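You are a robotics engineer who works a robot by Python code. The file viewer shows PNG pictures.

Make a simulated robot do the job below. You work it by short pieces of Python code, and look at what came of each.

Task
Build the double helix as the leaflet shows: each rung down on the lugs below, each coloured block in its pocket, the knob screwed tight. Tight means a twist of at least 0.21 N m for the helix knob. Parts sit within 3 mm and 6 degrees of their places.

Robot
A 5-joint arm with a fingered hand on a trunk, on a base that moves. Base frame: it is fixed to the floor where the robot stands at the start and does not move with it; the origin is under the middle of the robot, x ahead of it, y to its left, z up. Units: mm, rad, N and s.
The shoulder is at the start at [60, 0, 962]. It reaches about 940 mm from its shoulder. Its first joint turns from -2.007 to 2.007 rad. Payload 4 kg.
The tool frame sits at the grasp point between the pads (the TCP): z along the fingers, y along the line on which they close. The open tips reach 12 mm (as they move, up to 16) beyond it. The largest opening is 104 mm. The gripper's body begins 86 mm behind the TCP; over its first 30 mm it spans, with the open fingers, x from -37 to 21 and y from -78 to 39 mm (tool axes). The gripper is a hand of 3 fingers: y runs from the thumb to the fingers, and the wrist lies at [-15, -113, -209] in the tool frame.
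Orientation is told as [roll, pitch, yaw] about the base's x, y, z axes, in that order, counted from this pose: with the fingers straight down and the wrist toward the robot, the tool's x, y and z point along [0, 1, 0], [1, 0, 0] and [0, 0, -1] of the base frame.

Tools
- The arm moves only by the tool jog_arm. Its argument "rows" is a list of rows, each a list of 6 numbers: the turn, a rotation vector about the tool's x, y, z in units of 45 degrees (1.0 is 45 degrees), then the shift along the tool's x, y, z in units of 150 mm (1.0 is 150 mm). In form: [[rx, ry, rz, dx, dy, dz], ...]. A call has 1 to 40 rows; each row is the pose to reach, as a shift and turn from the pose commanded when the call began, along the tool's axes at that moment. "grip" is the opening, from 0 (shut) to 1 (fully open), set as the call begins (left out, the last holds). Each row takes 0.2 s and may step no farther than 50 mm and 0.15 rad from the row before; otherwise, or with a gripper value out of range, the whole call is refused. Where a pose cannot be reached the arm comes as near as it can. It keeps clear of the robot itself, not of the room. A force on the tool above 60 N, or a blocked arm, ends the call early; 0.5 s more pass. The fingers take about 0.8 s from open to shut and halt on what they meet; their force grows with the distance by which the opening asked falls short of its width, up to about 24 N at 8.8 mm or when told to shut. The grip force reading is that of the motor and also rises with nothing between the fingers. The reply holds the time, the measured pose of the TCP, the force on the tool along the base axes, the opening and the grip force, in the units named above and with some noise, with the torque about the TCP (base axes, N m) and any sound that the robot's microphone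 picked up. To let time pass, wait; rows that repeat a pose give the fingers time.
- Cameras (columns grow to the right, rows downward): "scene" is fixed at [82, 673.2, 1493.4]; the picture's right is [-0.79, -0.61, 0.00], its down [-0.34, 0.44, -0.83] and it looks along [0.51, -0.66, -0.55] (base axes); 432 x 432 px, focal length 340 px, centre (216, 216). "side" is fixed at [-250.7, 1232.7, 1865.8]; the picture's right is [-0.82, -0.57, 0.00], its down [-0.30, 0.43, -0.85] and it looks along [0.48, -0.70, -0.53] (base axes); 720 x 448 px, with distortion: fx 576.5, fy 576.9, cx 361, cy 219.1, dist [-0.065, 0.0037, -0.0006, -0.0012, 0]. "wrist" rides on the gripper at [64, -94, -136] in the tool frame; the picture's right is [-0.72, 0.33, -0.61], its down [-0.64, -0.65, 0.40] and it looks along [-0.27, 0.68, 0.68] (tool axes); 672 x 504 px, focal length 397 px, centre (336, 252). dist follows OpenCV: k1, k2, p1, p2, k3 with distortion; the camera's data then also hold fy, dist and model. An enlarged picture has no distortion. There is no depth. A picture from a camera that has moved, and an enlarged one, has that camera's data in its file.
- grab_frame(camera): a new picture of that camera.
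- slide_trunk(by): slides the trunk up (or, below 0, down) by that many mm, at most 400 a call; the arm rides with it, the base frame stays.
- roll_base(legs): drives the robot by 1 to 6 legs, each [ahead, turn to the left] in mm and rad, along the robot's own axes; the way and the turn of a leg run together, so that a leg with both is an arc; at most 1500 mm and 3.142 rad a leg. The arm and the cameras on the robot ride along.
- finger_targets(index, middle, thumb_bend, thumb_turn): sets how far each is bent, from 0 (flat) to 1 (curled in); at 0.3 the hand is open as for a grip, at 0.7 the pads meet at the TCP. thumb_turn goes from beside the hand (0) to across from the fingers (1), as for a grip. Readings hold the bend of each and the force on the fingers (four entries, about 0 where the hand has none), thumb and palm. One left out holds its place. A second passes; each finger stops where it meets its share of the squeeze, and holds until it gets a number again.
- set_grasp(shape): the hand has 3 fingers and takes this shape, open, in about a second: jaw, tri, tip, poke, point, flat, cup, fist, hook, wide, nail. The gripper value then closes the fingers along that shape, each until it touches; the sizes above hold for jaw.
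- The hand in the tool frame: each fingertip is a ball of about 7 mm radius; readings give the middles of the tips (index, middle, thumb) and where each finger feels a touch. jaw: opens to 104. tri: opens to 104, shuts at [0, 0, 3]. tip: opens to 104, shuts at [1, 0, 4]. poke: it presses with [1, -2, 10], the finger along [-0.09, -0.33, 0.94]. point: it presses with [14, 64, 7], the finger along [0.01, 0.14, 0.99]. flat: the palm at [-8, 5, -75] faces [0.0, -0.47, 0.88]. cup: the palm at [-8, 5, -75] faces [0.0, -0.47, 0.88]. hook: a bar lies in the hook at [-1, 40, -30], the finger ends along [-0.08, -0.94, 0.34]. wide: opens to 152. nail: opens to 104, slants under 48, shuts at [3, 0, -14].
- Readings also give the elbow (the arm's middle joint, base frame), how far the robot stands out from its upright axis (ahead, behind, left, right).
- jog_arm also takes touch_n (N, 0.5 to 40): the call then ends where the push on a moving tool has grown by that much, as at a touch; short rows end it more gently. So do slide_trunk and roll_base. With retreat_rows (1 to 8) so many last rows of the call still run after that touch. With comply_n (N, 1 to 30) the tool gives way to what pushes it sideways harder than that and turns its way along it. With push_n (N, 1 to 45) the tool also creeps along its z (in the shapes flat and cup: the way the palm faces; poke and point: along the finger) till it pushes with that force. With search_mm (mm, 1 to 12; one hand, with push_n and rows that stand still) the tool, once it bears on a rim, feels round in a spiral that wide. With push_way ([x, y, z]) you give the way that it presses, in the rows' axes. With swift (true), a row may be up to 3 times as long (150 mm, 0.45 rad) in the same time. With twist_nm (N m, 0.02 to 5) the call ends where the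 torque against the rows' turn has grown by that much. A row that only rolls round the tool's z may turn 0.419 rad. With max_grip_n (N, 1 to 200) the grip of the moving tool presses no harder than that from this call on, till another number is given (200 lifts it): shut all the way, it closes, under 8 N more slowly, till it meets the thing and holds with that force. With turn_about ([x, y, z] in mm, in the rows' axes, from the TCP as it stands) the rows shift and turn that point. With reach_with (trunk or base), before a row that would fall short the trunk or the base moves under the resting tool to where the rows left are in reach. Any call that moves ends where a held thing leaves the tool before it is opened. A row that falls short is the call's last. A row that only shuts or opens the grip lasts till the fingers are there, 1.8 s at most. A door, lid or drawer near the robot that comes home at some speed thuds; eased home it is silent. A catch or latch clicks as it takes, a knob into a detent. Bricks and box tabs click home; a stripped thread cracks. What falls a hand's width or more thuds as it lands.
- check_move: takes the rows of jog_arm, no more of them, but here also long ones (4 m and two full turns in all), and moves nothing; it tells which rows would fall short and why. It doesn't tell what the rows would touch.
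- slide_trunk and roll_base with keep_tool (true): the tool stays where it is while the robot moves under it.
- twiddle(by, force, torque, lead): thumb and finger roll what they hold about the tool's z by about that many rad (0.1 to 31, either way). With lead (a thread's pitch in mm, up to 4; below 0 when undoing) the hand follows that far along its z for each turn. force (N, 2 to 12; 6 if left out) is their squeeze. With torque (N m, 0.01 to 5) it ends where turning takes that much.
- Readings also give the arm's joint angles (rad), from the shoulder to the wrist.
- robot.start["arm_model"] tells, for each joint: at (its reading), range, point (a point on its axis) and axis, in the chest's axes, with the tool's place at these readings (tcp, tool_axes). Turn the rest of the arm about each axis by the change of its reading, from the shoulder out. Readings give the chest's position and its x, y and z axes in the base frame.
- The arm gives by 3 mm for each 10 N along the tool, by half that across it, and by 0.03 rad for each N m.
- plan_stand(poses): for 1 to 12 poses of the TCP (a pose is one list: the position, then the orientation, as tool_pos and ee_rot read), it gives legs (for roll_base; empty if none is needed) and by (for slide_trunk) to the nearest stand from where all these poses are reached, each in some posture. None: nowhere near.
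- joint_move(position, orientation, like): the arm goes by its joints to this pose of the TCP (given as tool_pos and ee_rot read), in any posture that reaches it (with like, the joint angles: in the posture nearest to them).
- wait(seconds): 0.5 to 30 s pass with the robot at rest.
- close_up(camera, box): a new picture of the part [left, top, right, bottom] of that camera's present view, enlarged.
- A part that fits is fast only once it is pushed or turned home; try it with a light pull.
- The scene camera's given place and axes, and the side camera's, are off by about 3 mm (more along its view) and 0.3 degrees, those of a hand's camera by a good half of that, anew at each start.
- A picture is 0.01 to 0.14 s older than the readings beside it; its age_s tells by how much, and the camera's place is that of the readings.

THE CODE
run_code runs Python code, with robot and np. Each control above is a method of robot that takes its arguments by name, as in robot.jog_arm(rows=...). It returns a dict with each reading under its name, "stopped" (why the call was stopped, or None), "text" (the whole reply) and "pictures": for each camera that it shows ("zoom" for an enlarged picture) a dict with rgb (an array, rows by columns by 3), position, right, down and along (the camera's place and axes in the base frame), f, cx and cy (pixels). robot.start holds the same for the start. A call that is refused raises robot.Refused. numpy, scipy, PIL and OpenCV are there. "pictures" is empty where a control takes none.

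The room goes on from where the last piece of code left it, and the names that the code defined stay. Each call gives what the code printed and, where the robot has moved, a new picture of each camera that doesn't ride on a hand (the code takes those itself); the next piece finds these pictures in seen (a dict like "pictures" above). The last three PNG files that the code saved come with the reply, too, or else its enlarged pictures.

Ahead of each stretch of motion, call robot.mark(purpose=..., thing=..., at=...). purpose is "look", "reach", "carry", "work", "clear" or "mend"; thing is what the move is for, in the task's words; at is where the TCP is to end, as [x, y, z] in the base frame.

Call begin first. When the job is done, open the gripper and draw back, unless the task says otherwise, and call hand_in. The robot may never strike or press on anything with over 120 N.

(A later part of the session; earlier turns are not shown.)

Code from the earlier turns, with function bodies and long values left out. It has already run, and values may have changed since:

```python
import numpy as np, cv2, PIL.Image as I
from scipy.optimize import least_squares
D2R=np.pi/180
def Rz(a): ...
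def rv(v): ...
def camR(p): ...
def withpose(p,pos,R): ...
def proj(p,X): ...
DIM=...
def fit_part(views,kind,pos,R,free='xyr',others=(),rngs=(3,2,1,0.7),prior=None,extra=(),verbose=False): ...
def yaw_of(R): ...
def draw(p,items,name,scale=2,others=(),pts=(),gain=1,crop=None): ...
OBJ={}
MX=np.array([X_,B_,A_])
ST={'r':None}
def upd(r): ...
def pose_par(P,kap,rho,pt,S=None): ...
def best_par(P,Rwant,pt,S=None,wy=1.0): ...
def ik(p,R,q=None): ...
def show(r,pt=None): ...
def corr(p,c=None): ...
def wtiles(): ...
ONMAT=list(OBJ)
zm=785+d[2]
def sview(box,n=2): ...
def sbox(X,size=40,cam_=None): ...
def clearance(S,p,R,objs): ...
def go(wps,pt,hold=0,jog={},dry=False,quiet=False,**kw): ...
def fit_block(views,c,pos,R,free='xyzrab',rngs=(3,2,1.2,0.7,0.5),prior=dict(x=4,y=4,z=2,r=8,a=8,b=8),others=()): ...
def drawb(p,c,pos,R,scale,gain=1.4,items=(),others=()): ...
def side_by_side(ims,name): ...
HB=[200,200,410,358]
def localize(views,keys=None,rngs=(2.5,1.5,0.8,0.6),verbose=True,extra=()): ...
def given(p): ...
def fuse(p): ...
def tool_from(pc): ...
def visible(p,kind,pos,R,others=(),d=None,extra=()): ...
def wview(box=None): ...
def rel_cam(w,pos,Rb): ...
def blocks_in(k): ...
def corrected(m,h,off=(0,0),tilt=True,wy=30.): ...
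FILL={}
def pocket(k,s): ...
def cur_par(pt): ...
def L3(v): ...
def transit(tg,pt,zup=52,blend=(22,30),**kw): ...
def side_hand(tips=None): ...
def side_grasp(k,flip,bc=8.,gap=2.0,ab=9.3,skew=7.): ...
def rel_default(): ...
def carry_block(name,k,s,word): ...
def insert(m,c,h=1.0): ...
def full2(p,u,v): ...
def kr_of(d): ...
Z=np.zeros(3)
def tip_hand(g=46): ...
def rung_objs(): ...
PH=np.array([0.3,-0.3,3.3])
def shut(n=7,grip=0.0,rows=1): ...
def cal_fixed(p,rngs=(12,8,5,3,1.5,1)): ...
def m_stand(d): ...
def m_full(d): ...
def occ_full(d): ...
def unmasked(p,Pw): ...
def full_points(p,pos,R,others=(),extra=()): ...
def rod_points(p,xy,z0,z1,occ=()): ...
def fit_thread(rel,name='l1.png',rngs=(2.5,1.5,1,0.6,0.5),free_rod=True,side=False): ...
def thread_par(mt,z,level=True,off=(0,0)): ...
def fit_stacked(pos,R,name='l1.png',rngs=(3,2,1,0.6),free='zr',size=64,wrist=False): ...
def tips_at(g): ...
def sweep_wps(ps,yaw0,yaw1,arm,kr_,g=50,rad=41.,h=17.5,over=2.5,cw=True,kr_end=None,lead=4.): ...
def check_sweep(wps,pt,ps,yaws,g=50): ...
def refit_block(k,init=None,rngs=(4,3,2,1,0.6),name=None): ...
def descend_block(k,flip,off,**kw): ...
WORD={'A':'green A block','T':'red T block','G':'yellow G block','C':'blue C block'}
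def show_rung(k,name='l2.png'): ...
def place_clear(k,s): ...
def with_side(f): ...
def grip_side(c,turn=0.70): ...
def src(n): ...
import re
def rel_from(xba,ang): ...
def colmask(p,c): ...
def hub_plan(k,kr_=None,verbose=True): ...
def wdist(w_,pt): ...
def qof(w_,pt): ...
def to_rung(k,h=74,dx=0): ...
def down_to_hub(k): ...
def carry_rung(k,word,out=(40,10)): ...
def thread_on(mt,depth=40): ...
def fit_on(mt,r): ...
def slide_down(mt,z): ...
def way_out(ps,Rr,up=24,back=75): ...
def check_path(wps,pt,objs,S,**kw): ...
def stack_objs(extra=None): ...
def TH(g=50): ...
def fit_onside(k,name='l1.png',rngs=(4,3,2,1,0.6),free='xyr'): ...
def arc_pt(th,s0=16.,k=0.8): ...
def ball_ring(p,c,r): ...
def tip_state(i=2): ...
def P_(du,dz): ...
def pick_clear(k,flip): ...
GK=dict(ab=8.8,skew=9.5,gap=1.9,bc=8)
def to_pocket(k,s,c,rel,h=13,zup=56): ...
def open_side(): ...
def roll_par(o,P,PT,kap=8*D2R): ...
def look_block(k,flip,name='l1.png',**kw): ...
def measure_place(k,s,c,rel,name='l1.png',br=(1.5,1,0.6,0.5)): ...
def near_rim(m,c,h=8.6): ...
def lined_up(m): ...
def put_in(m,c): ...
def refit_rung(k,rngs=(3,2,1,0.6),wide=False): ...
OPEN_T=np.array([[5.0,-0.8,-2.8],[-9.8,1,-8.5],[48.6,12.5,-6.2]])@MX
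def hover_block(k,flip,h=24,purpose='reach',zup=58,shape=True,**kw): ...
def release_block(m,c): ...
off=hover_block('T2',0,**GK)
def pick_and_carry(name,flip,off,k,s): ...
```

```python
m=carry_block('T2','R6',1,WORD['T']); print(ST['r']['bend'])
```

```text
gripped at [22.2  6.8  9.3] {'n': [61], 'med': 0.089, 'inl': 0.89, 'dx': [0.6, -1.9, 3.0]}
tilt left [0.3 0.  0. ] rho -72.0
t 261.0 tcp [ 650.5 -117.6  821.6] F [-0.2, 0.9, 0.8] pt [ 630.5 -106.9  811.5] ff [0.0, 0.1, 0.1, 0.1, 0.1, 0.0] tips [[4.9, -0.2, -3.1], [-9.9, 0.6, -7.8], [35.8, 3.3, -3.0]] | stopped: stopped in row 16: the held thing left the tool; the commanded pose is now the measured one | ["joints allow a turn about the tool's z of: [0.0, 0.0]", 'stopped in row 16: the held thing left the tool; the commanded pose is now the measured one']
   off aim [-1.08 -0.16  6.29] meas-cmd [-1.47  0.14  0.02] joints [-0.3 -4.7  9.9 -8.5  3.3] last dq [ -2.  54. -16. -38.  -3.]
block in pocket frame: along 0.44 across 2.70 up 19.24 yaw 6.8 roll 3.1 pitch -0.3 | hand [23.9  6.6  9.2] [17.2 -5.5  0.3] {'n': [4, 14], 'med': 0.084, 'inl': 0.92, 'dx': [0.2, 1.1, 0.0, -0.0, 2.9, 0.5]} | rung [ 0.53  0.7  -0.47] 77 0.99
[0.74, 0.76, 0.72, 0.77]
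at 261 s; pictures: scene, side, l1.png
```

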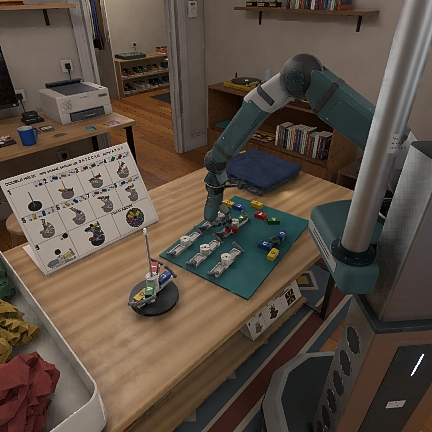

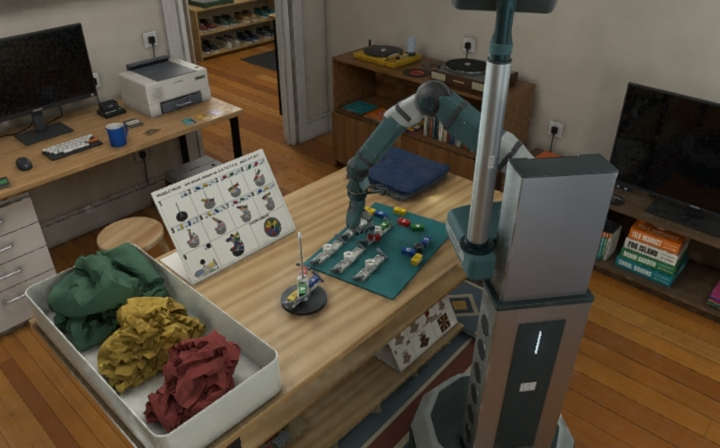

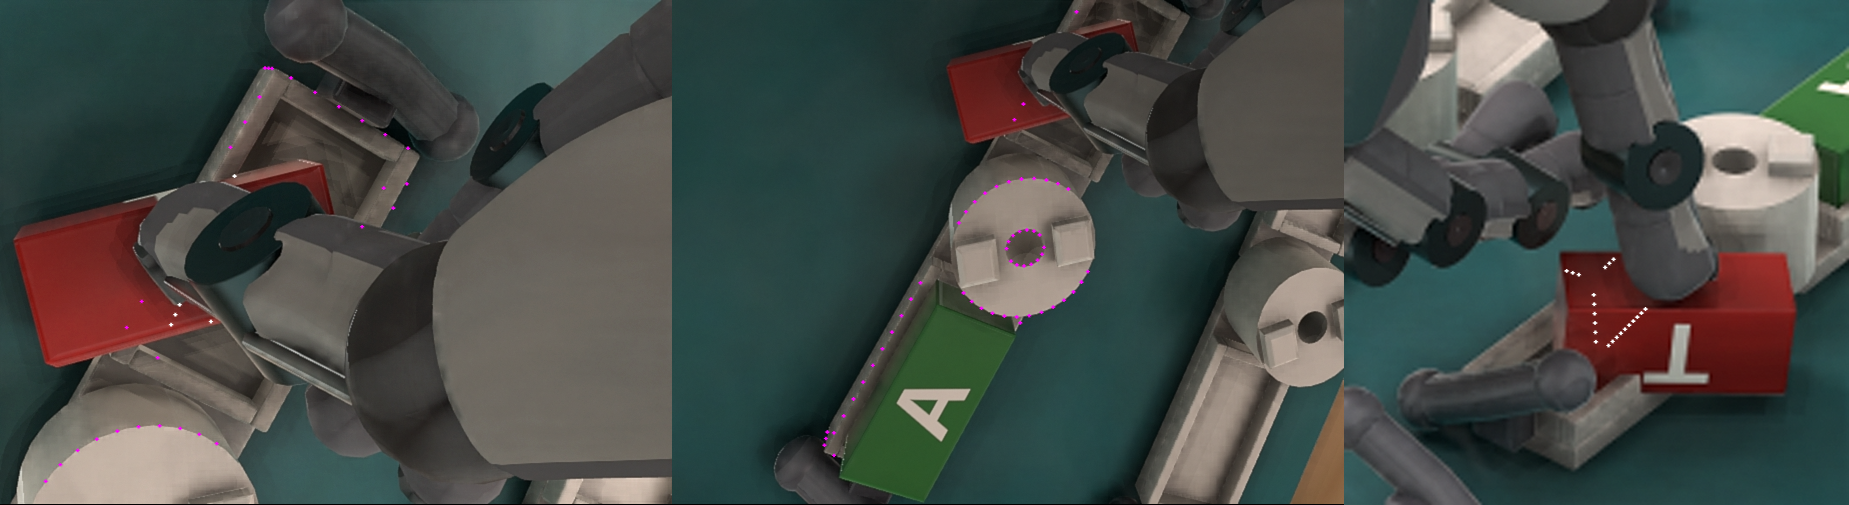

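```python
print(ST['r']['text'])
refit_rung('R6'); o=OBJ['R6']
T=wtiles(); x,pcs=localize(T); 
w=wview([180,190,410,362]); pc=withpose(corr(w),pcs[0]['position'],camR(pcs[0])); s_=corr(sview(sbox(pocket('R6',1)+[-8,-5,12],28),3))
best=None
for dx,dy,dz in ((-13,-5,0),(-10,-5,0),(-13,-2,0),(-16,-5,0),(-13,-8,-2)):
    Rb=Rz(38*D2R)@rv([-90*D2R,0,0]); cen=pocket('R6',1)+[dx,dy,6.5+10+dz]; pos=cen-Rb@np.array([0,0,8.57])
    pos,Rb,inf=fit_block([pc,s_],'T',pos,Rb,rngs=(5,3,2,1,0.6),prior=dict(x=20,y=20,z=10,r=30,a=20,b=20)); q_=sum(inf['n'])*inf['inl']; print(inf)
    if best is None or q_>best[0]: best=(q_,pos,Rb)
_,pos,Rb=best; cen=pos+Rb@np.array([0,0,8.57]); print('centre',(cen-[0,0,zm]).round(1),'in rung',(o[2].T@(cen-o[1])).round(1)); print(Rb.round(3))
side_by_side([drawb(pc,'T',pos,Rb,1.3),drawb(s_,'T',pos,Rb,1.52)],'l1.png')
z=robot.close_up(camera='side',box=[345,215,385,245])['pictures']['zoom']; I.fromarray(np.asarray(z['rgb'])).save('l2.png')
```

```text
t: 261.0
tool_pos: [650.5, -117.6, 821.6]
ee_rot: [-0.051, 0.633, 1.323]
ft_force: [-0.2, 0.9, 0.8]
wrist_torque: [0.0, 0.0, -0.01]
opening: 14.8
grip_force: 0.4
shape: fingers
bend: [0.74, 0.76, 0.72, 0.77]
finger forces: [0.0, 0.1, 0.1, 0.1, 0.1, 0.0]
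fingertips: [[4.9, -2.0, -2.4], [-9.9, -4.2, -6.6], [35.8, 0.8, -4.4]]
joint angles: [-0.929, 0.908, 0.0, 1.623, 0.0, 0.569, -1.264]
elbow: [431.6, -110.9, 1327.0]
joints allow a turn about the tool's z of: [0.0, 0.0]
trunk travel left (down, up): [-659.0, 331.0]
robot x, y, heading: [101.9, -91.6, -0.836]
stands out: [430.0, 286.0, 479.0, 326.0]
chest position: [101.2, -91.2, 1145.4]
chest axes: [[0.6699, -0.7425, 0.0015], [0.7425, 0.6699, 0.0002], [-0.0011, 0.001, 1.0]]
stopped in row 16: the held thing left the tool; the commanded pose is now the measured one
R6 [ 631.2 -147.6  787.7] 88.0 {'n': 80, 'med': 0.079, 'inl': 0.8, 'dx': array([ 0.06,  0.01, -0.09])}
true - read [ 0.19  0.46  0.05  0.01 -0.04 -0.1 ] n 316 med 0.076
{'n': [21, 71], 'med': 0.044, 'inl': 0.87, 'dx': [0.6, -1.7, -6.2, 55.0, -6.9, 51.8]}
{'n': [20, 37], 'med': 0.089, 'inl': 0.9, 'dx': [-3.5, -0.8, -0.3, 8.9, -6.1, 6.1]}
{'n': [21, 71], 'med': 0.048, 'inl': 0.87, 'dx': [0.6, -4.7, -6.2, 54.9, -6.9, 51.7]}
{'n': [21, 71], 'med': 0.046, 'inl': 0.87, 'dx': [3.6, -1.7, -6.2, 54.9, -6.9, 51.7]}
{'n': [21, 71], 'med': 0.045, 'inl': 0.87, 'dx': [0.6, 1.3, -4.2, 55.0, -6.9, 51.8]}
centre [ 620.4 -112.6   15.2] in rung [34.5 12.  15.2]
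[[ 0.75   0.107 -0.652]
 [ 0.659 -0.045  0.751]
 [ 0.051 -0.993 -0.104]]
at 261 s; pictures: l1.png, l2.png
```

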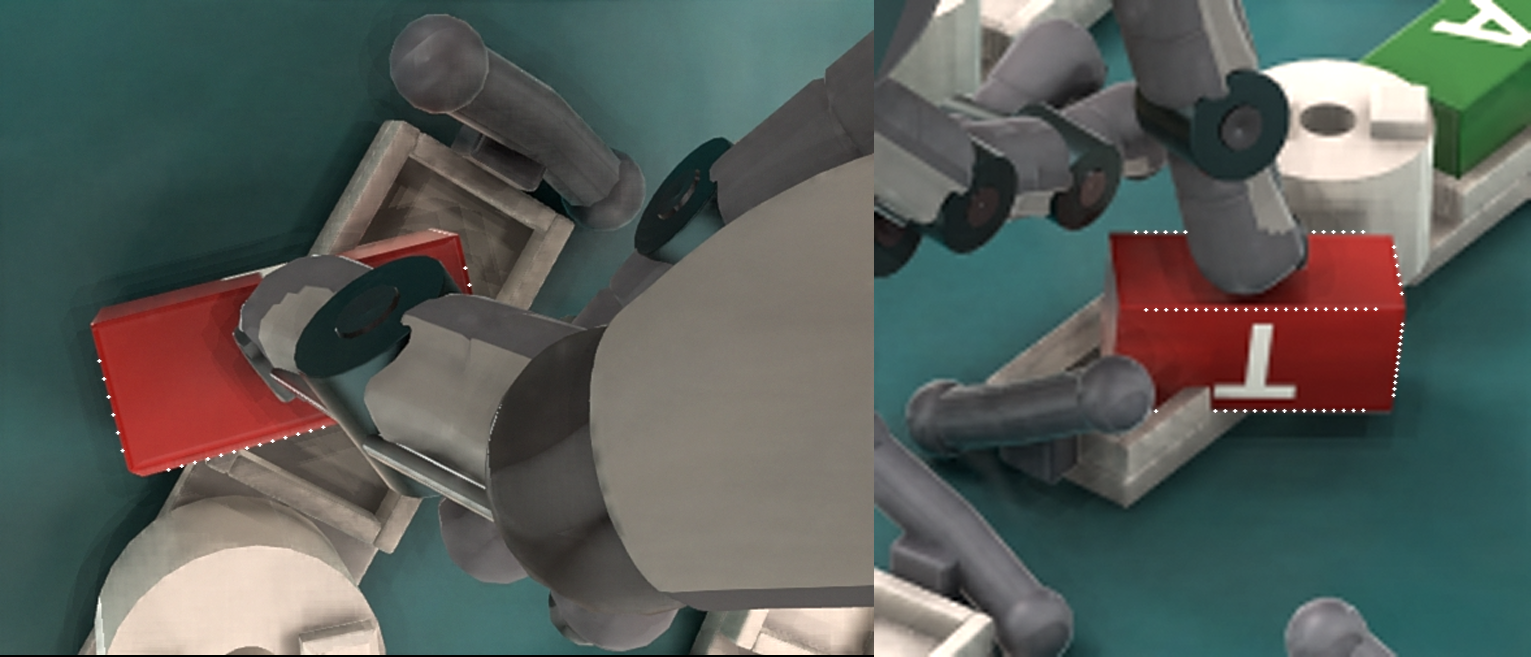

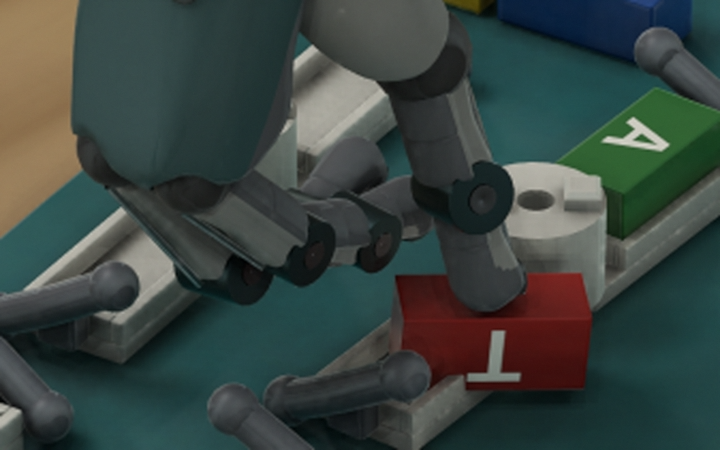

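```python
T2c,T2R=cen.copy(),Rb.copy()
def kr_lean(t): return kr_of([np.sin(t*D2R),0,np.cos(t*D2R)])
PG=T2c+T2R[:,2]*2.5-T2R[:,1]*5.3; print((PG-[0,0,zm]).round(1))
for t in (28,32,36,40):
    k1=kr_lean(t); p,R,_=pose_par(PG,k1[0],k1[1],PH); d=rung_objs(); d['T2']=('block',T2c-T2R[:,2]*8.57,T2R)
    print(t,np.degrees(k1).round(),'closing %.1f'%np.degrees(np.arctan2(R[1,1],R[0,1])),'lean dir %.0f'%np.degrees(np.arctan2(-R[1,2],-R[0,2])),clearance(TH(53),p,R,d),ik(p,R)[0].round(2),'cam h %.0f'%((p+R@[64,-94,-136])[2]-zm))
k1=kr_lean(33); p1,Ra,_=pose_par(PG,k1[0],k1[1],PH); relT=(Ra.T@(T2c-p1),Ra.T@T2R)
for t in (-45,-52,-58):
    k2=kr_lean(t); p,R,_=pose_par(np.array([556,-135,zm+11.5]),k2[0],k2[1],relT[0]); Rn=R@relT[1]
    S=TH(42); print(t,np.degrees(k2).round(),'letter normal',Rn[:,2].round(2),'yaw %.0f'%yaw_of(Rn),clearance(S,p,R,rung_objs()),'lowest %.1f'%((S[:,:3]@R.T+p)[:,2]-S[:,3]-zm).min(),ik(p,R,np.array([-0.7,0.9,2.4,-1,0.9]))[0].round(2))
```

```text
[ 618.2 -110.5   20.2]
28 [ 45. -41.] closing 36.5 lean dir 127 {'R6': (1.9, 0), 'T2': (4.4, 18), 'R3': (18.7, 9)} [-0.92  0.81  2.26 -0.71 -0.72] cam h 113
32 [ 47. -46.] closing 40.1 lean dir 130 {'R6': (1.9, 0), 'T2': (4.5, 18), 'R3': (16.1, 9)} [-0.92  0.82  2.27 -0.78 -0.8 ] cam h 105
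36 [ 50. -50.] closing 43.3 lean dir 133 {'R6': (0.8, 0), 'T2': (4.6, 18), 'R3': (14.2, 9)} [-0.93  0.84  2.29 -0.86 -0.88] cam h 95
40 [ 52. -54.] closing 46.1 lean dir 136 {'R6': (-0.5, 0), 'T2': (4.5, 18), 'R3': (13.1, 9)} [-0.94  0.87  2.3  -0.94 -0.95] cam h 86
-45 [56. 59.] letter normal [0.23 0.2  0.95] yaw -52 {'C4': (7.4, 23), 'knob': (31.3, 30), 'R6': (37.2, 0)} lowest 8.6 [-0.74  1.04  2.48 -1.34  1.03]
-52 [61. 65.] letter normal [0.15 0.12 0.98] yaw -55 {'C4': (4.9, 25), 'knob': (26.8, 30), 'C3': (28.3, 62)} lowest 8.1 [-0.73  1.13  2.46 -1.51  1.13]
-58 [65. 69.] letter normal [0.07 0.05 1.  ] yaw -57 {'C4': (2.4, 25), 'C3': (17.9, 62), 'knob': (22.2, 31)} lowest 7.6 [-0.73  1.21  2.44 -1.64  1.21]
at 261 s; pictures: none, as the robot has not moved
```

```python
k1=kr_lean(32); PG=T2c+T2R[:,2]*2.5-T2R[:,1]*6.0
robot.mark(purpose='mend',thing=WORD['T'],at=L3(pose_par(PG,k1[0],k1[1],PH)[0]))
C=cur_par(PH); a=C.copy(); a[2]+=30; b=np.r_[PG[:2],zm+78,k1]
r=go([a,b],PH,blend=14,vmax=36,acc=9)
r=upd(robot.set_grasp(shape='tip')); show(r)
r=go([np.r_[PG+[0,0,22],k1]],PH,vmax=9,jog=dict(grip=0.51))
refit_rung('R6'); T=wtiles(); x,pcs=localize(T); tp,R=tool_from(pcs[0]); cur_par(Z); off=tp+R@PH-ST['cmd'][0]-ST['cmd'][1]@PH; print('true-cmd',off.round(2))
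w=wview([170,260,400,432]); pc=withpose(corr(w),pcs[0]['position'],camR(pcs[0])); s_=corr(sview(sbox(T2c,28),3))
pos,Rb,inf=fit_block([pc,s_],'T',T2c-T2R[:,2]*8.57,T2R,rngs=(3,2,1,0.6),prior=dict(x=5,y=5,z=5,r=10,a=10,b=10)); print(inf,(pos+Rb[:,2]*8.57-[0,0,zm]).round(1))
side_by_side([drawb(pc,'T',pos,Rb,1.3),drawb(s_,'T',pos,Rb,1.52)],'l1.png')
```

```text
t 264.0 tcp [ 616.5 -107.9  867.9] F [0.3, -0.1, -0.1] pt [ 617.2 -109.2  864.9] ff [0.0, 0.0, 0.0, 0.1, 0.1, 0.0] tips [[4.9, -0.2, -3.1], [-9.9, 0.6, -7.8], [31.2, 2.8, -0.6]] | stopped: None | ["joints allow a turn about the tool's z of: [0.0, 0.0]"]
   off aim [-0.85  1.27 -0.73] meas-cmd [-0.18  1.14 -0.67] joints [-2.4  3.   1.  -6.6 -0.2] last dq [   1.    9.   36. -103.   34.]
t 266.3 tcp [ 616.6 -107.9  867.4] F [0.0, 0.3, -0.3] ff [0.0, 0.0, 0.1, 0.0, 0.0, 0.1] tips [[1.6, 54.9, 3.9], [-10.7, -5.2, -44.2], [3.3, -56.5, 2.2]] | stopped: None | []
t 268.1 tcp [ 616.7 -108.7  831.9] F [0.8, 0.2, -0.2] pt [ 617.4 -110.   828.9] ff [0.0, 0.0, 0.1, 0.1, 0.1, 0.0] tips [[0.1, 31.3, 3.5], [-8.8, -4.5, -47.7], [0.3, -31.6, 2.9]] | stopped: None | ["joints allow a turn about the tool's z of: [0.0, 0.0]"]
   off aim [-0.65  0.47 -1.62] meas-cmd [-0.93  0.24 -0.  ] joints [-1.3  0.4  3.9 -6.8 -2.4] last dq [ -0.  47. -17. -30.   0.]
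R6 [ 631.1 -147.6  787.7] 87.9 {'n': 61, 'med': 0.056, 'inl': 0.74, 'dx': array([-0.13, -0.08, -0.12])}
true - read [ 0.36  0.13 -0.07  0.08 -0.01 -0.12] n 316 med 0.077
true-cmd [-0.58  0.6  -0.46]
{'n': [47, 41], 'med': 0.164, 'inl': 0.71, 'dx': [2.5, -0.5, -0.5, 16.9, -11.1, 15.2]} [ 622.9 -113.1   15.3]
at 268 s; pictures: scene, side, l1.png
```

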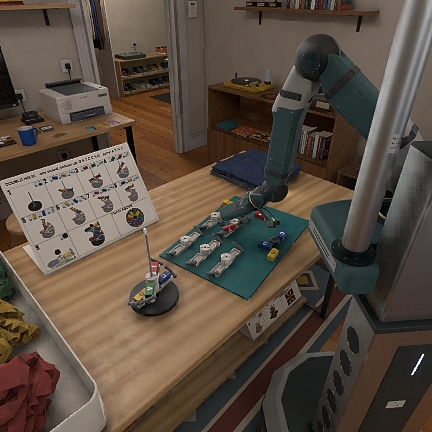

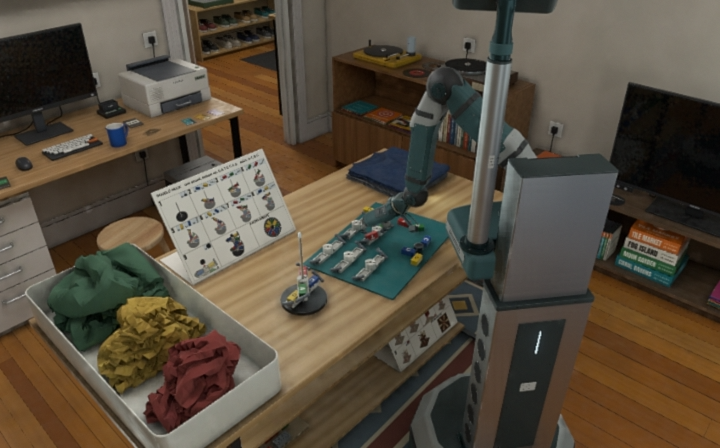

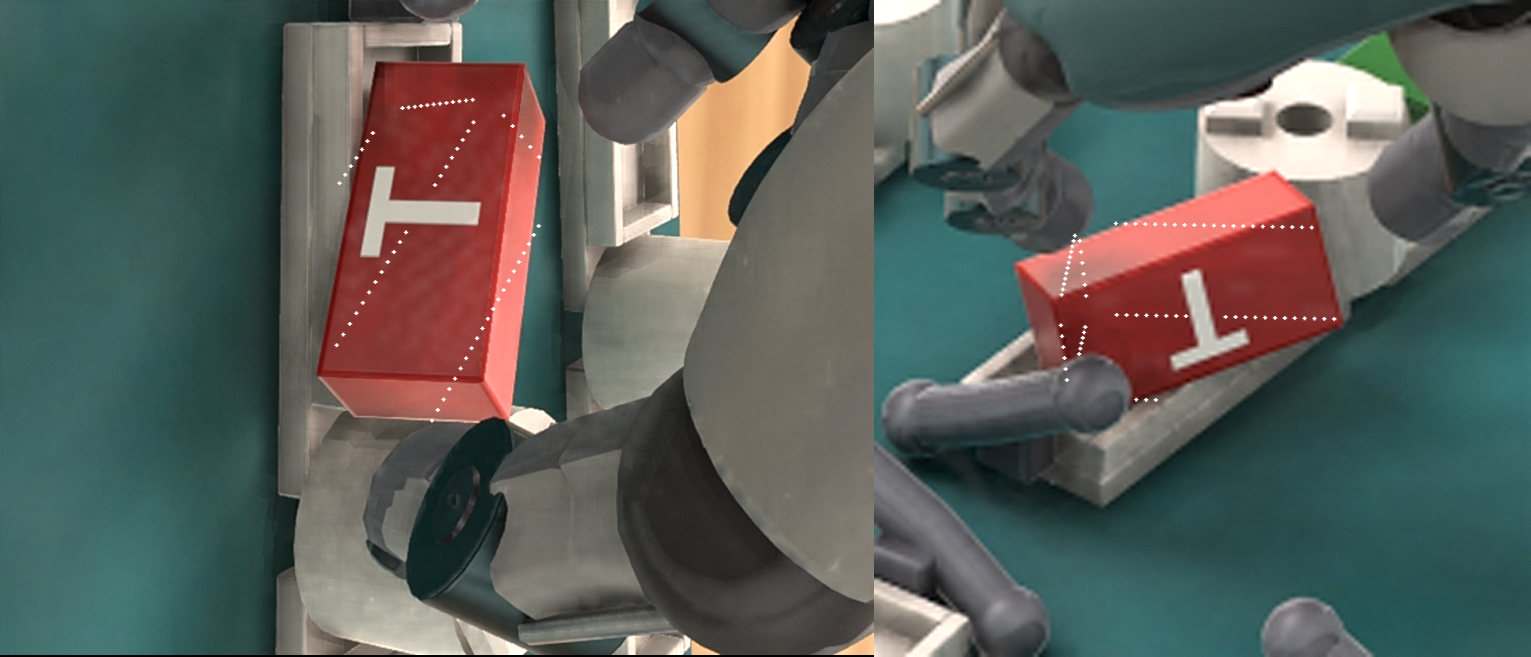

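```python
def corners(pos,Rb): return {(sx,sy,sz):pos+Rb@np.array([sx*21.08,sy*10.0,sz*17.14]) for sx in(1,-1) for sy in(1,-1) for sz in(0,1)}
# letter-face corners read off the two pictures (x: far end +1; y: +1 is down)
obsW={(1,1,1):(376,64),(1,-1,1):(524,66),(-1,1,1):(319,377),(-1,-1,1):(483,381),(1,-1,0):(544,123),(-1,-1,0):(510,418)}
obsS={(1,-1,1):(1057-874,298),(-1,-1,1):(1313-874,207),(-1,1,1):(1342-874,323),(1,-1,0):(1017-874,265),(-1,-1,0):(1275-874,171)}
def f(x):
    Rb=rv(x[3:])@T2R; cs=corners(x[:3],Rb)
    return np.concatenate([proj(pc,cs[k])-np.array(v)/1.3 for k,v in obsW.items()]+[proj(s_,cs[k])-np.array(v)/1.52 for k,v in obsS.items()])
sl=least_squares(f,np.r_[T2c-T2R[:,2]*8.57,0,0,0]); print(np.round(sl.fun,1)); pos,Rb=sl.x[:3],rv(sl.x[3:])@T2R
pos,Rb,inf=fit_block([pc,s_],'T',pos,Rb,rngs=(1.2,0.7,0.5),prior=dict(x=3,y=3,z=3,r=5,a=5,b=5)); print(inf)
T2c,T2R=pos+Rb[:,2]*8.57,Rb; o=OBJ['R6']; print('centre',(T2c-[0,0,zm]).round(1),'in rung',(o[2].T@(T2c-o[1])).round(1)); print((o[2].T@Rb).round(3),'yaw',yaw_of(Rb))
for k,v in corners(pos,Rb).items(): print(k,(o[2].T@(v-o[1])).round(1))
side_by_side([drawb(pc,'T',pos,Rb,1.3),drawb(s_,'T',pos,Rb,1.52)],'l1.png'); print(DIM)
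```

```text
[-0.8 -2.2 -0.  -2.8 -2.  -0.3  0.6  1.5  0.7 -0.6  0.3  5.8 -4.3  2.5
  1.2 -1.9  2.   1.2 -2.6 -0.5 -0.6 -1.9]
{'n': [126, 111], 'med': 0.039, 'inl': 0.91, 'dx': [0.1, 0.0, -0.0, -1.4, 0.3, -1.6]}
centre [ 626.6 -109.    19.5] in rung [38.4  5.9 19.5]
[[ 0.859  0.008  0.512]
 [-0.489  0.311  0.815]
 [-0.153 -0.95   0.271]] yaw 58.25228177966019
(1, 1, 0) [52.2 -8.3  4.4]
(1, 1, 1) [61.   5.7  9.1]
(1, -1, 0) [ 52.1 -14.5  23.4]
(1, -1, 1) [60.8 -0.6 28.1]
(-1, 1, 0) [16.  12.3 10.9]
(-1, 1, 1) [24.8 26.3 15.5]
(-1, -1, 0) [15.9  6.1 29.9]
(-1, -1, 1) [24.6 20.1 34.5]
{'L': np.float64(42.16720720122962), 'W': np.float64(20.023658782465887), 'H': np.float64(17.13797983873632), 'pw': np.float64(13.4127635414871), 'r0': np.float64(17.203322861107782), 'r1': np.float64(65.84711180719765), 'ph': np.float64(10.481976838782227), 'hr': np.float64(15.98036979381114), 'hh': np.float64(27.692064616242998), 'hole': np.float64(4.15861215563032), 'wall': np.float64(2.949089806640248), 'br': 74.0, 'ba': 12.5, 'bz0': 6.4, 'bz1': 25.9, 'bb': 5.5, 'sr': np.float64(68.11079919411202), 'sh': np.float64(13.831125486080694), 'sbr': np.float64(17.573885730049795), 'sbh': np.float64(22.8730407794129)}
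at 268 s; pictures: l1.png
```

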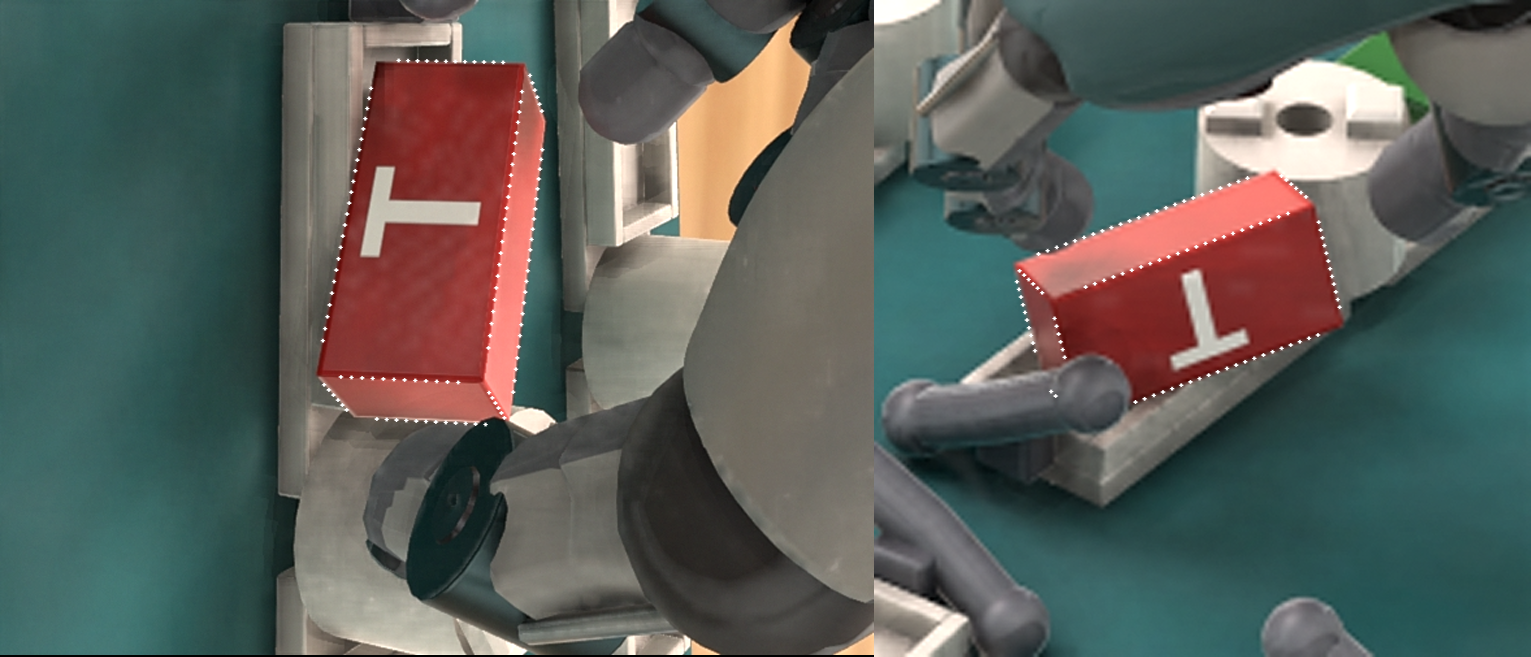

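```python
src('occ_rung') ; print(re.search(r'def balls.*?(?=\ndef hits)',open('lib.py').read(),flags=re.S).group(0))
from scipy.optimize import minimize, differential_evolution
d_=rung_objs(); blk={'T2':('block',T2c-T2R[:,2]*8.57,T2R)}
def ev(x,verbose=False):
    P=T2c+T2R@x[:3]; p,R,_=pose_par(P,x[3]*D2R,x[4]*D2R,PH); y=T2R.T@R[:,1]; g=x[5]
    S=TH(g); c=clearance(S,p,R,d_); cb=clearance(S,p,R,blk)['T2'][0]
    mg=[]
    for s in (1,-1):
        t=(s*(21.08+7.3)-x[0])/y[0]; q=x[:3]+t*y; mg+= [10-abs(q[1]),8.57-abs(q[2])]
    sk=np.degrees(np.arccos(abs(y[0]))); cl=min(v[0] for v in c.values())
    if verbose: print(x.round(1),c,'block',cb,'margins',np.round(mg,1),'skew %.0f'%sk,'cam h %.0f'%((p+R@[64,-94,-136])[2]-zm),ik(p,R)[0].round(2))
    return -min(cl,cb+0.5,min(mg)-1.5)+max(0,sk-14)*0.3+max(0,70-((p+R@[64,-94,-136])[2]-zm))*0.2
sl=differential_evolution(ev,[(-3,3),(-8,4),(-6,6),(40,70),(-75,-35),(46,54)],maxiter=25,popsize=10,seed=1,tol=1e-3,polish=False); ev(sl.x,True); XE=sl.x
```

```text
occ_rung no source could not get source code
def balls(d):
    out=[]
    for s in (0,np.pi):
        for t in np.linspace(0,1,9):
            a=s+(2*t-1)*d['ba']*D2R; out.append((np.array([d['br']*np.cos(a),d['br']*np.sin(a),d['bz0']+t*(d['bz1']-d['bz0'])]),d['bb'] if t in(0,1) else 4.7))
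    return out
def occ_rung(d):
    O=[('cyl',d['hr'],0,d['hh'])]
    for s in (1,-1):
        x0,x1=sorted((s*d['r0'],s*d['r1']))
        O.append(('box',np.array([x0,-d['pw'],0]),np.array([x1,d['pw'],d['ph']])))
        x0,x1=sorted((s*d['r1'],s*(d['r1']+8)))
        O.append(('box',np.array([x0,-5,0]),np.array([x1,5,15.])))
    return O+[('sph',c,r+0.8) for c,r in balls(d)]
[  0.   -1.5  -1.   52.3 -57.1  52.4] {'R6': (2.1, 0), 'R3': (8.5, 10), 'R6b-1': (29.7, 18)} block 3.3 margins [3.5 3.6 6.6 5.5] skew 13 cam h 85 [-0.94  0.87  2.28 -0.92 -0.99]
at 268 s; pictures: none, as the robot has not moved
```

```python
sl=differential_evolution(ev,[(-3,3),(-8,4),(1.2,6),(40,70),(-75,-35),(46,54)],maxiter=30,popsize=10,seed=2,tol=1e-3,polish=False); ev(sl.x,True); XE=sl.x
PG=T2c+T2R@XE[:3]; k1=XE[3:5]*D2R; p1,Ra,_=pose_par(PG,k1[0],k1[1],PH); relT=(Ra.T@(T2c-p1),Ra.T@T2R)
print('down vector in tool',(Ra.T@[0,0,-1.]).round(2),'wanted',(-relT[1][:,2]).round(2),'opening',ST['r']['opening'])
k2=kr_of(-relT[1][:,2]); p,R,_=pose_par(np.array([562,-148,zm+9]),k2[0],k2[1],relT[0]); S=TH(48)
print(np.degrees(k2).round(),'yaw %.0f'%yaw_of(R@relT[1]),clearance(S,p,R,rung_objs()),'lowest %.1f'%((S[:,:3]@R.T+p)[:,2]-S[:,3]-zm).min(),ik(p,R,np.array([-0.7,0.9,2.4,-1,0.9]))[0].round(2))
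cur_par(PH); print(check_path([np.r_[PG+[0,0,20],k1],np.r_[PG,k1]],PH,{**d_,**blk},TH(52),blend=4))
```

```text
[ -2.8  -3.2   1.3  47.6 -57.4  51.5] {'R6': (1.9, 2), 'R3': (10.4, 10), 'R6b-1': (30.2, 18)} block 1.8 margins [3.4 5.1 9.7 3.4] skew 11 cam h 100 [-0.94  0.83  2.26 -0.78 -1.  ]
down vector in tool [0.62 0.09 0.78] wanted [-0.58  0.15  0.8 ] opening 47.5
[43. 58.] yaw -44 {'C4': (14.7, 22), 'R6': (31.3, 0), 'A3': (32.3, 48)} lowest -1.5 [-0.71  0.89  2.44 -0.95  1.02]
{'T2': (1.6, 0, 2, 4), 'R6': (1.9, 2, 3, 4), 'R3': (10.3, 10, 3, 4)}
at 268 s; pictures: none, as the robot has not moved
```

```python
r=go([np.r_[PG+[0,0,19]-off,k1]],PH,vmax=14,jog=dict(grip=0.555),hold=1); print('opening',r['opening'])
T=wtiles(); x,pcs=localize(T); tp,R=tool_from(pcs[0]); cur_par(Z); off=tp+R@PH-ST['cmd'][0]-ST['cmd'][1]@PH; print('true-cmd',off.round(2))
w=wview([170,260,400,432]); pc=withpose(corr(w),pcs[0]['position'],camR(pcs[0])); s_=corr(sview(sbox(T2c,28),3))
pos,Rb,inf=fit_block([pc,s_],'T',T2c-T2R[:,2]*8.57,T2R,rngs=(2,1,0.6),prior=dict(x=3,y=3,z=3,r=5,a=5,b=5)); print(inf)
tips=np.array(r['fingertips'])[[0,2]]@R.T+tp; tips+=PG-(tp+R@PH)
print('tips at the grasp, block frame',((tips-pos-Rb[:,2]*8.57)@Rb).round(1))
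side_by_side([drawb(pc,'T',pos,Rb,1.3),drawb(s_,'T',pos,Rb,1.52)],'l1.png')
```

```text
t 269.1 tcp [ 624.7 -108.7  832.3] F [0.2, 0.0, 0.4] pt [ 625.7 -110.3  829.6] ff [0.1, 0.0, 0.1, 0.1, 0.1, 0.0] tips [[0.2, 36.6, 3.4], [-8.9, -4.5, -46.6], [-0.5, -36.4, 3.0]] | stopped: None | ["joints allow a turn about the tool's z of: [0.0, 0.0]"]
   off aim [-0.04  1.01 -0.79] meas-cmd [ 0.04  0.68 -0.69] joints [-0.8  2.3 -1.1 -1.3  2.2] last dq [  -7.    7.   -9.    0. -136.]
opening 56.0
true - read [-1.51 -0.83  0.41  0.09 -0.08 -0.1 ] n 329 med 0.063
true-cmd [-1.26  0.14 -0.37]
{'n': [126, 102], 'med': 0.04, 'inl': 0.94, 'dx': [0.0, 0.1, 0.0, 0.2, -0.1, 0.0]}
tips at the grasp, block frame [[ 33.4  -7.3  -4.7]
 [-38.4   0.1   6.6]]
at 269 s; pictures: scene, side, l1.png
```

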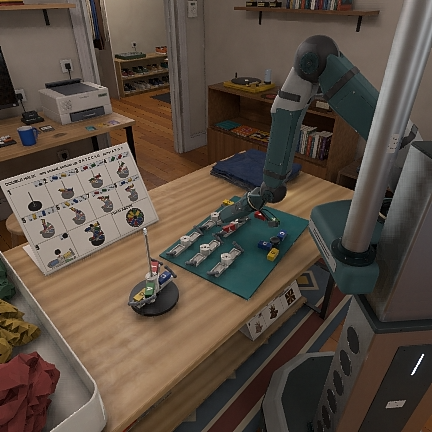

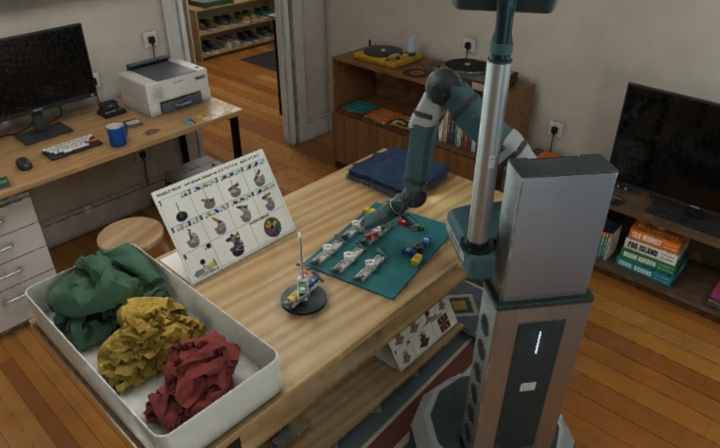

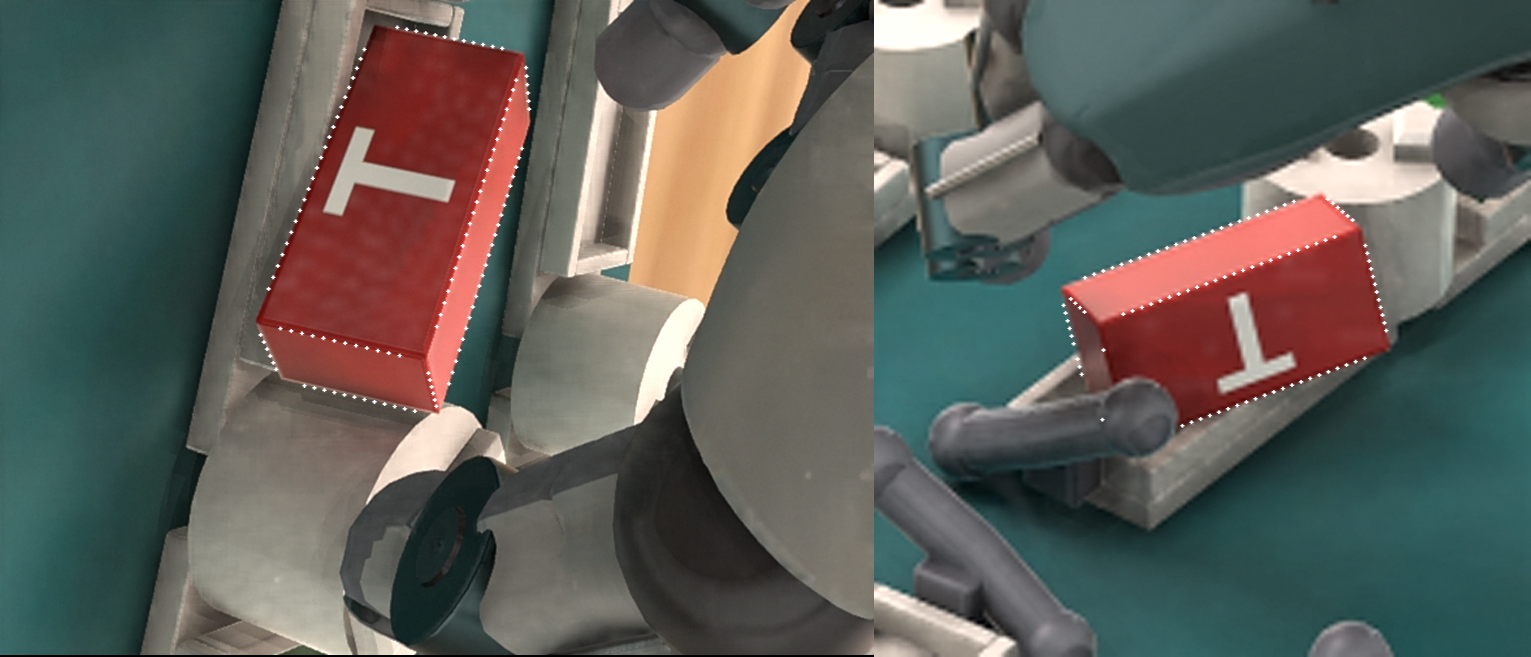

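```python
r=go([np.r_[PG+[0,0,14]-off,k1]],PH,vmax=3,vend=1.5,jog=dict(grip=0.505),hold=1); print('opening',r['opening'])
T=wtiles(); x,pcs=localize(T); tp,R=tool_from(pcs[0]); cur_par(Z); off=tp+R@PH-ST['cmd'][0]-ST['cmd'][1]@PH; print('true-cmd',off.round(2))
tips=np.array(r['fingertips'])[[0,2]]@R.T+tp; tips+=PG-(tp+R@PH)
tb=(tips-T2c)@T2R; print('tips at the grasp, block frame',tb.round(1))
```

```text
t 269.8 tcp [ 625.2 -109.   828.2] F [0.3, -0.3, -0.5] pt [ 626.2 -110.6  825.5] ff [0.0, 0.0, 0.1, 0.0, 0.1, 0.1] tips [[-0.4, 32.8, 4.3], [-8.9, -4.5, -46.6], [0.6, -33.0, 3.6]] | stopped: None | ["joints allow a turn about the tool's z of: [0.0, 0.0]"]
   off aim [-0.22  0.25  0.2 ] meas-cmd [-0.23 -0.   -0.32] joints [ 0.8  0.9  0.3 -1.4  2.8] last dq [ -2.  13. -10.  -3.  -2.]
opening 51.6
true - read [-1.39  0.33 -0.07  0.13 -0.04 -0.05] n 321 med 0.073
true-cmd [-1.67  0.48 -0.59]
tips at the grasp, block frame [[ 29.6  -6.8  -5. ]
 [-34.8   0.9   6.2]]
at 270 s; pictures: scene, side, 2540_zoom.png, 2541_zoom.png, 2542_zoom.png
```

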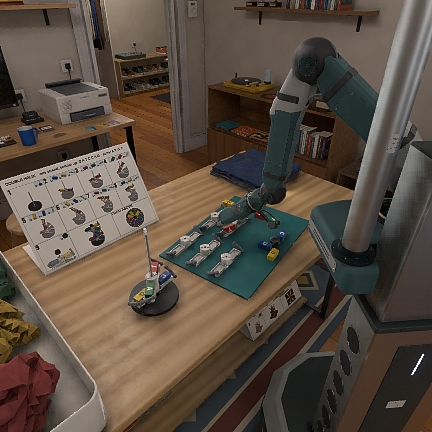

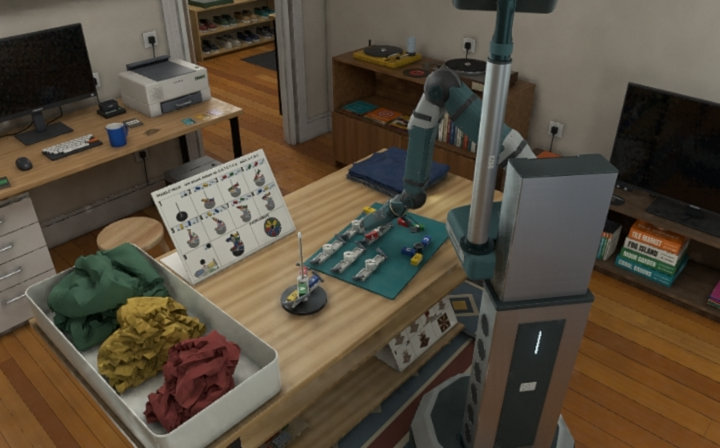

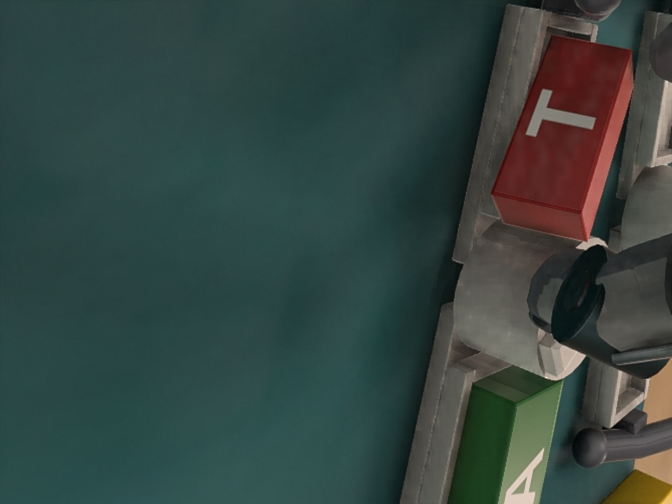

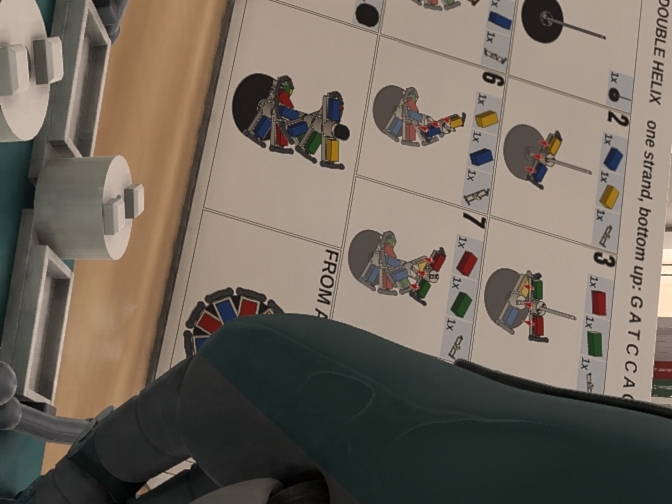

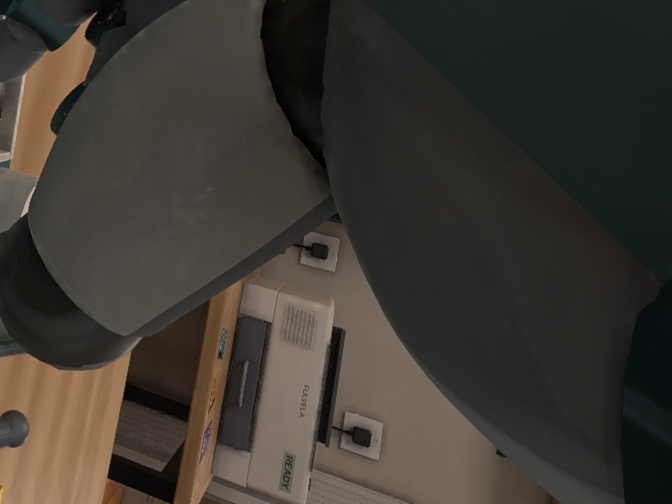

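```python
r=go([np.r_[PG+T2R[:,0]*0.5-off,k1]],PH,vmax=4,vend=1.2,acc=1.5,jog=dict(touch_n=2.5))
if not r['stopped']: r=shut(6)
T=wtiles(); x,pcs=localize(T); tp,R=tool_from(pcs[0])
w=wview([170,260,400,432]); pc=withpose(corr(w),pcs[0]['position'],camR(pcs[0])); s_=corr(sview(sbox(T2c,28),3))
pos,Rb,inf=fit_block([pc,s_],'T',T2c-T2R[:,2]*8.57,T2R,rngs=(4,3,2,1,0.6),prior=dict(x=5,y=5,z=5,r=10,a=10,b=10)); print(inf)
relT=(R.T@(pos+Rb[:,2]*8.57-tp),R.T@Rb); print('tips in block frame',((np.array(r['fingertips'])[[0,2]]-relT[0])@relT[1]).round(1))
side_by_side([drawb(pc,'T',pos,Rb,1.3),drawb(s_,'T',pos,Rb,1.52)],'l1.png')
```

```text
t 271.5 tcp [ 626.3 -110.1  813.7] F [-0.1, -0.3, 0.0] pt [ 627.3 -111.7  811. ] ff [0.0, 0.0, 0.0, 0.0, 0.1, 0.0] tips [[-0.4, 32.8, 4.3], [-8.9, -4.5, -46.6], [0.1, -33.6, 2.7]] | stopped: None | ["joints allow a turn about the tool's z of: [0.0, 0.0]"]
   off aim [ 0.21 -0.93 -0.44] meas-cmd [ 0.37 -0.78 -0.23] joints [ 2.   1.  -1.3  0.1  1.1] last dq [ 0. 12. -5. -6.  0.]
t 272.8 tcp [ 626.3 -110.1  813.6] F [-0.17, 0.27, -0.1] ff [4.9, 0.0, 0.0, 0.0, 5.0, 0.0] tips [[0.9, 26.3, 3.3], [-9.4, -3.8, -50.6], [0.1, -26.8, 2.8]] | stopped: None | ['touch: [[-1.7, 22.0, 3.3], -, [1.5, -21.0, 2.8]]', "joints allow a turn about the tool's z of: [0.0, 0.0]"]
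opening 38.4 grip 5.4
true - read [-1.05  0.43  0.59  0.05 -0.02 -0.07] n 285 med 0.078
{'n': [92, 38], 'med': 0.04, 'inl': 0.96, 'dx': [-1.3, -1.0, 0.1, -6.9, -4.3, -1.9]}
tips in block frame [[ 26.2  -4.9  -1.7]
 [-26.6  -1.7   2.3]]
at 273 s; pictures: scene, side, l1.png
```

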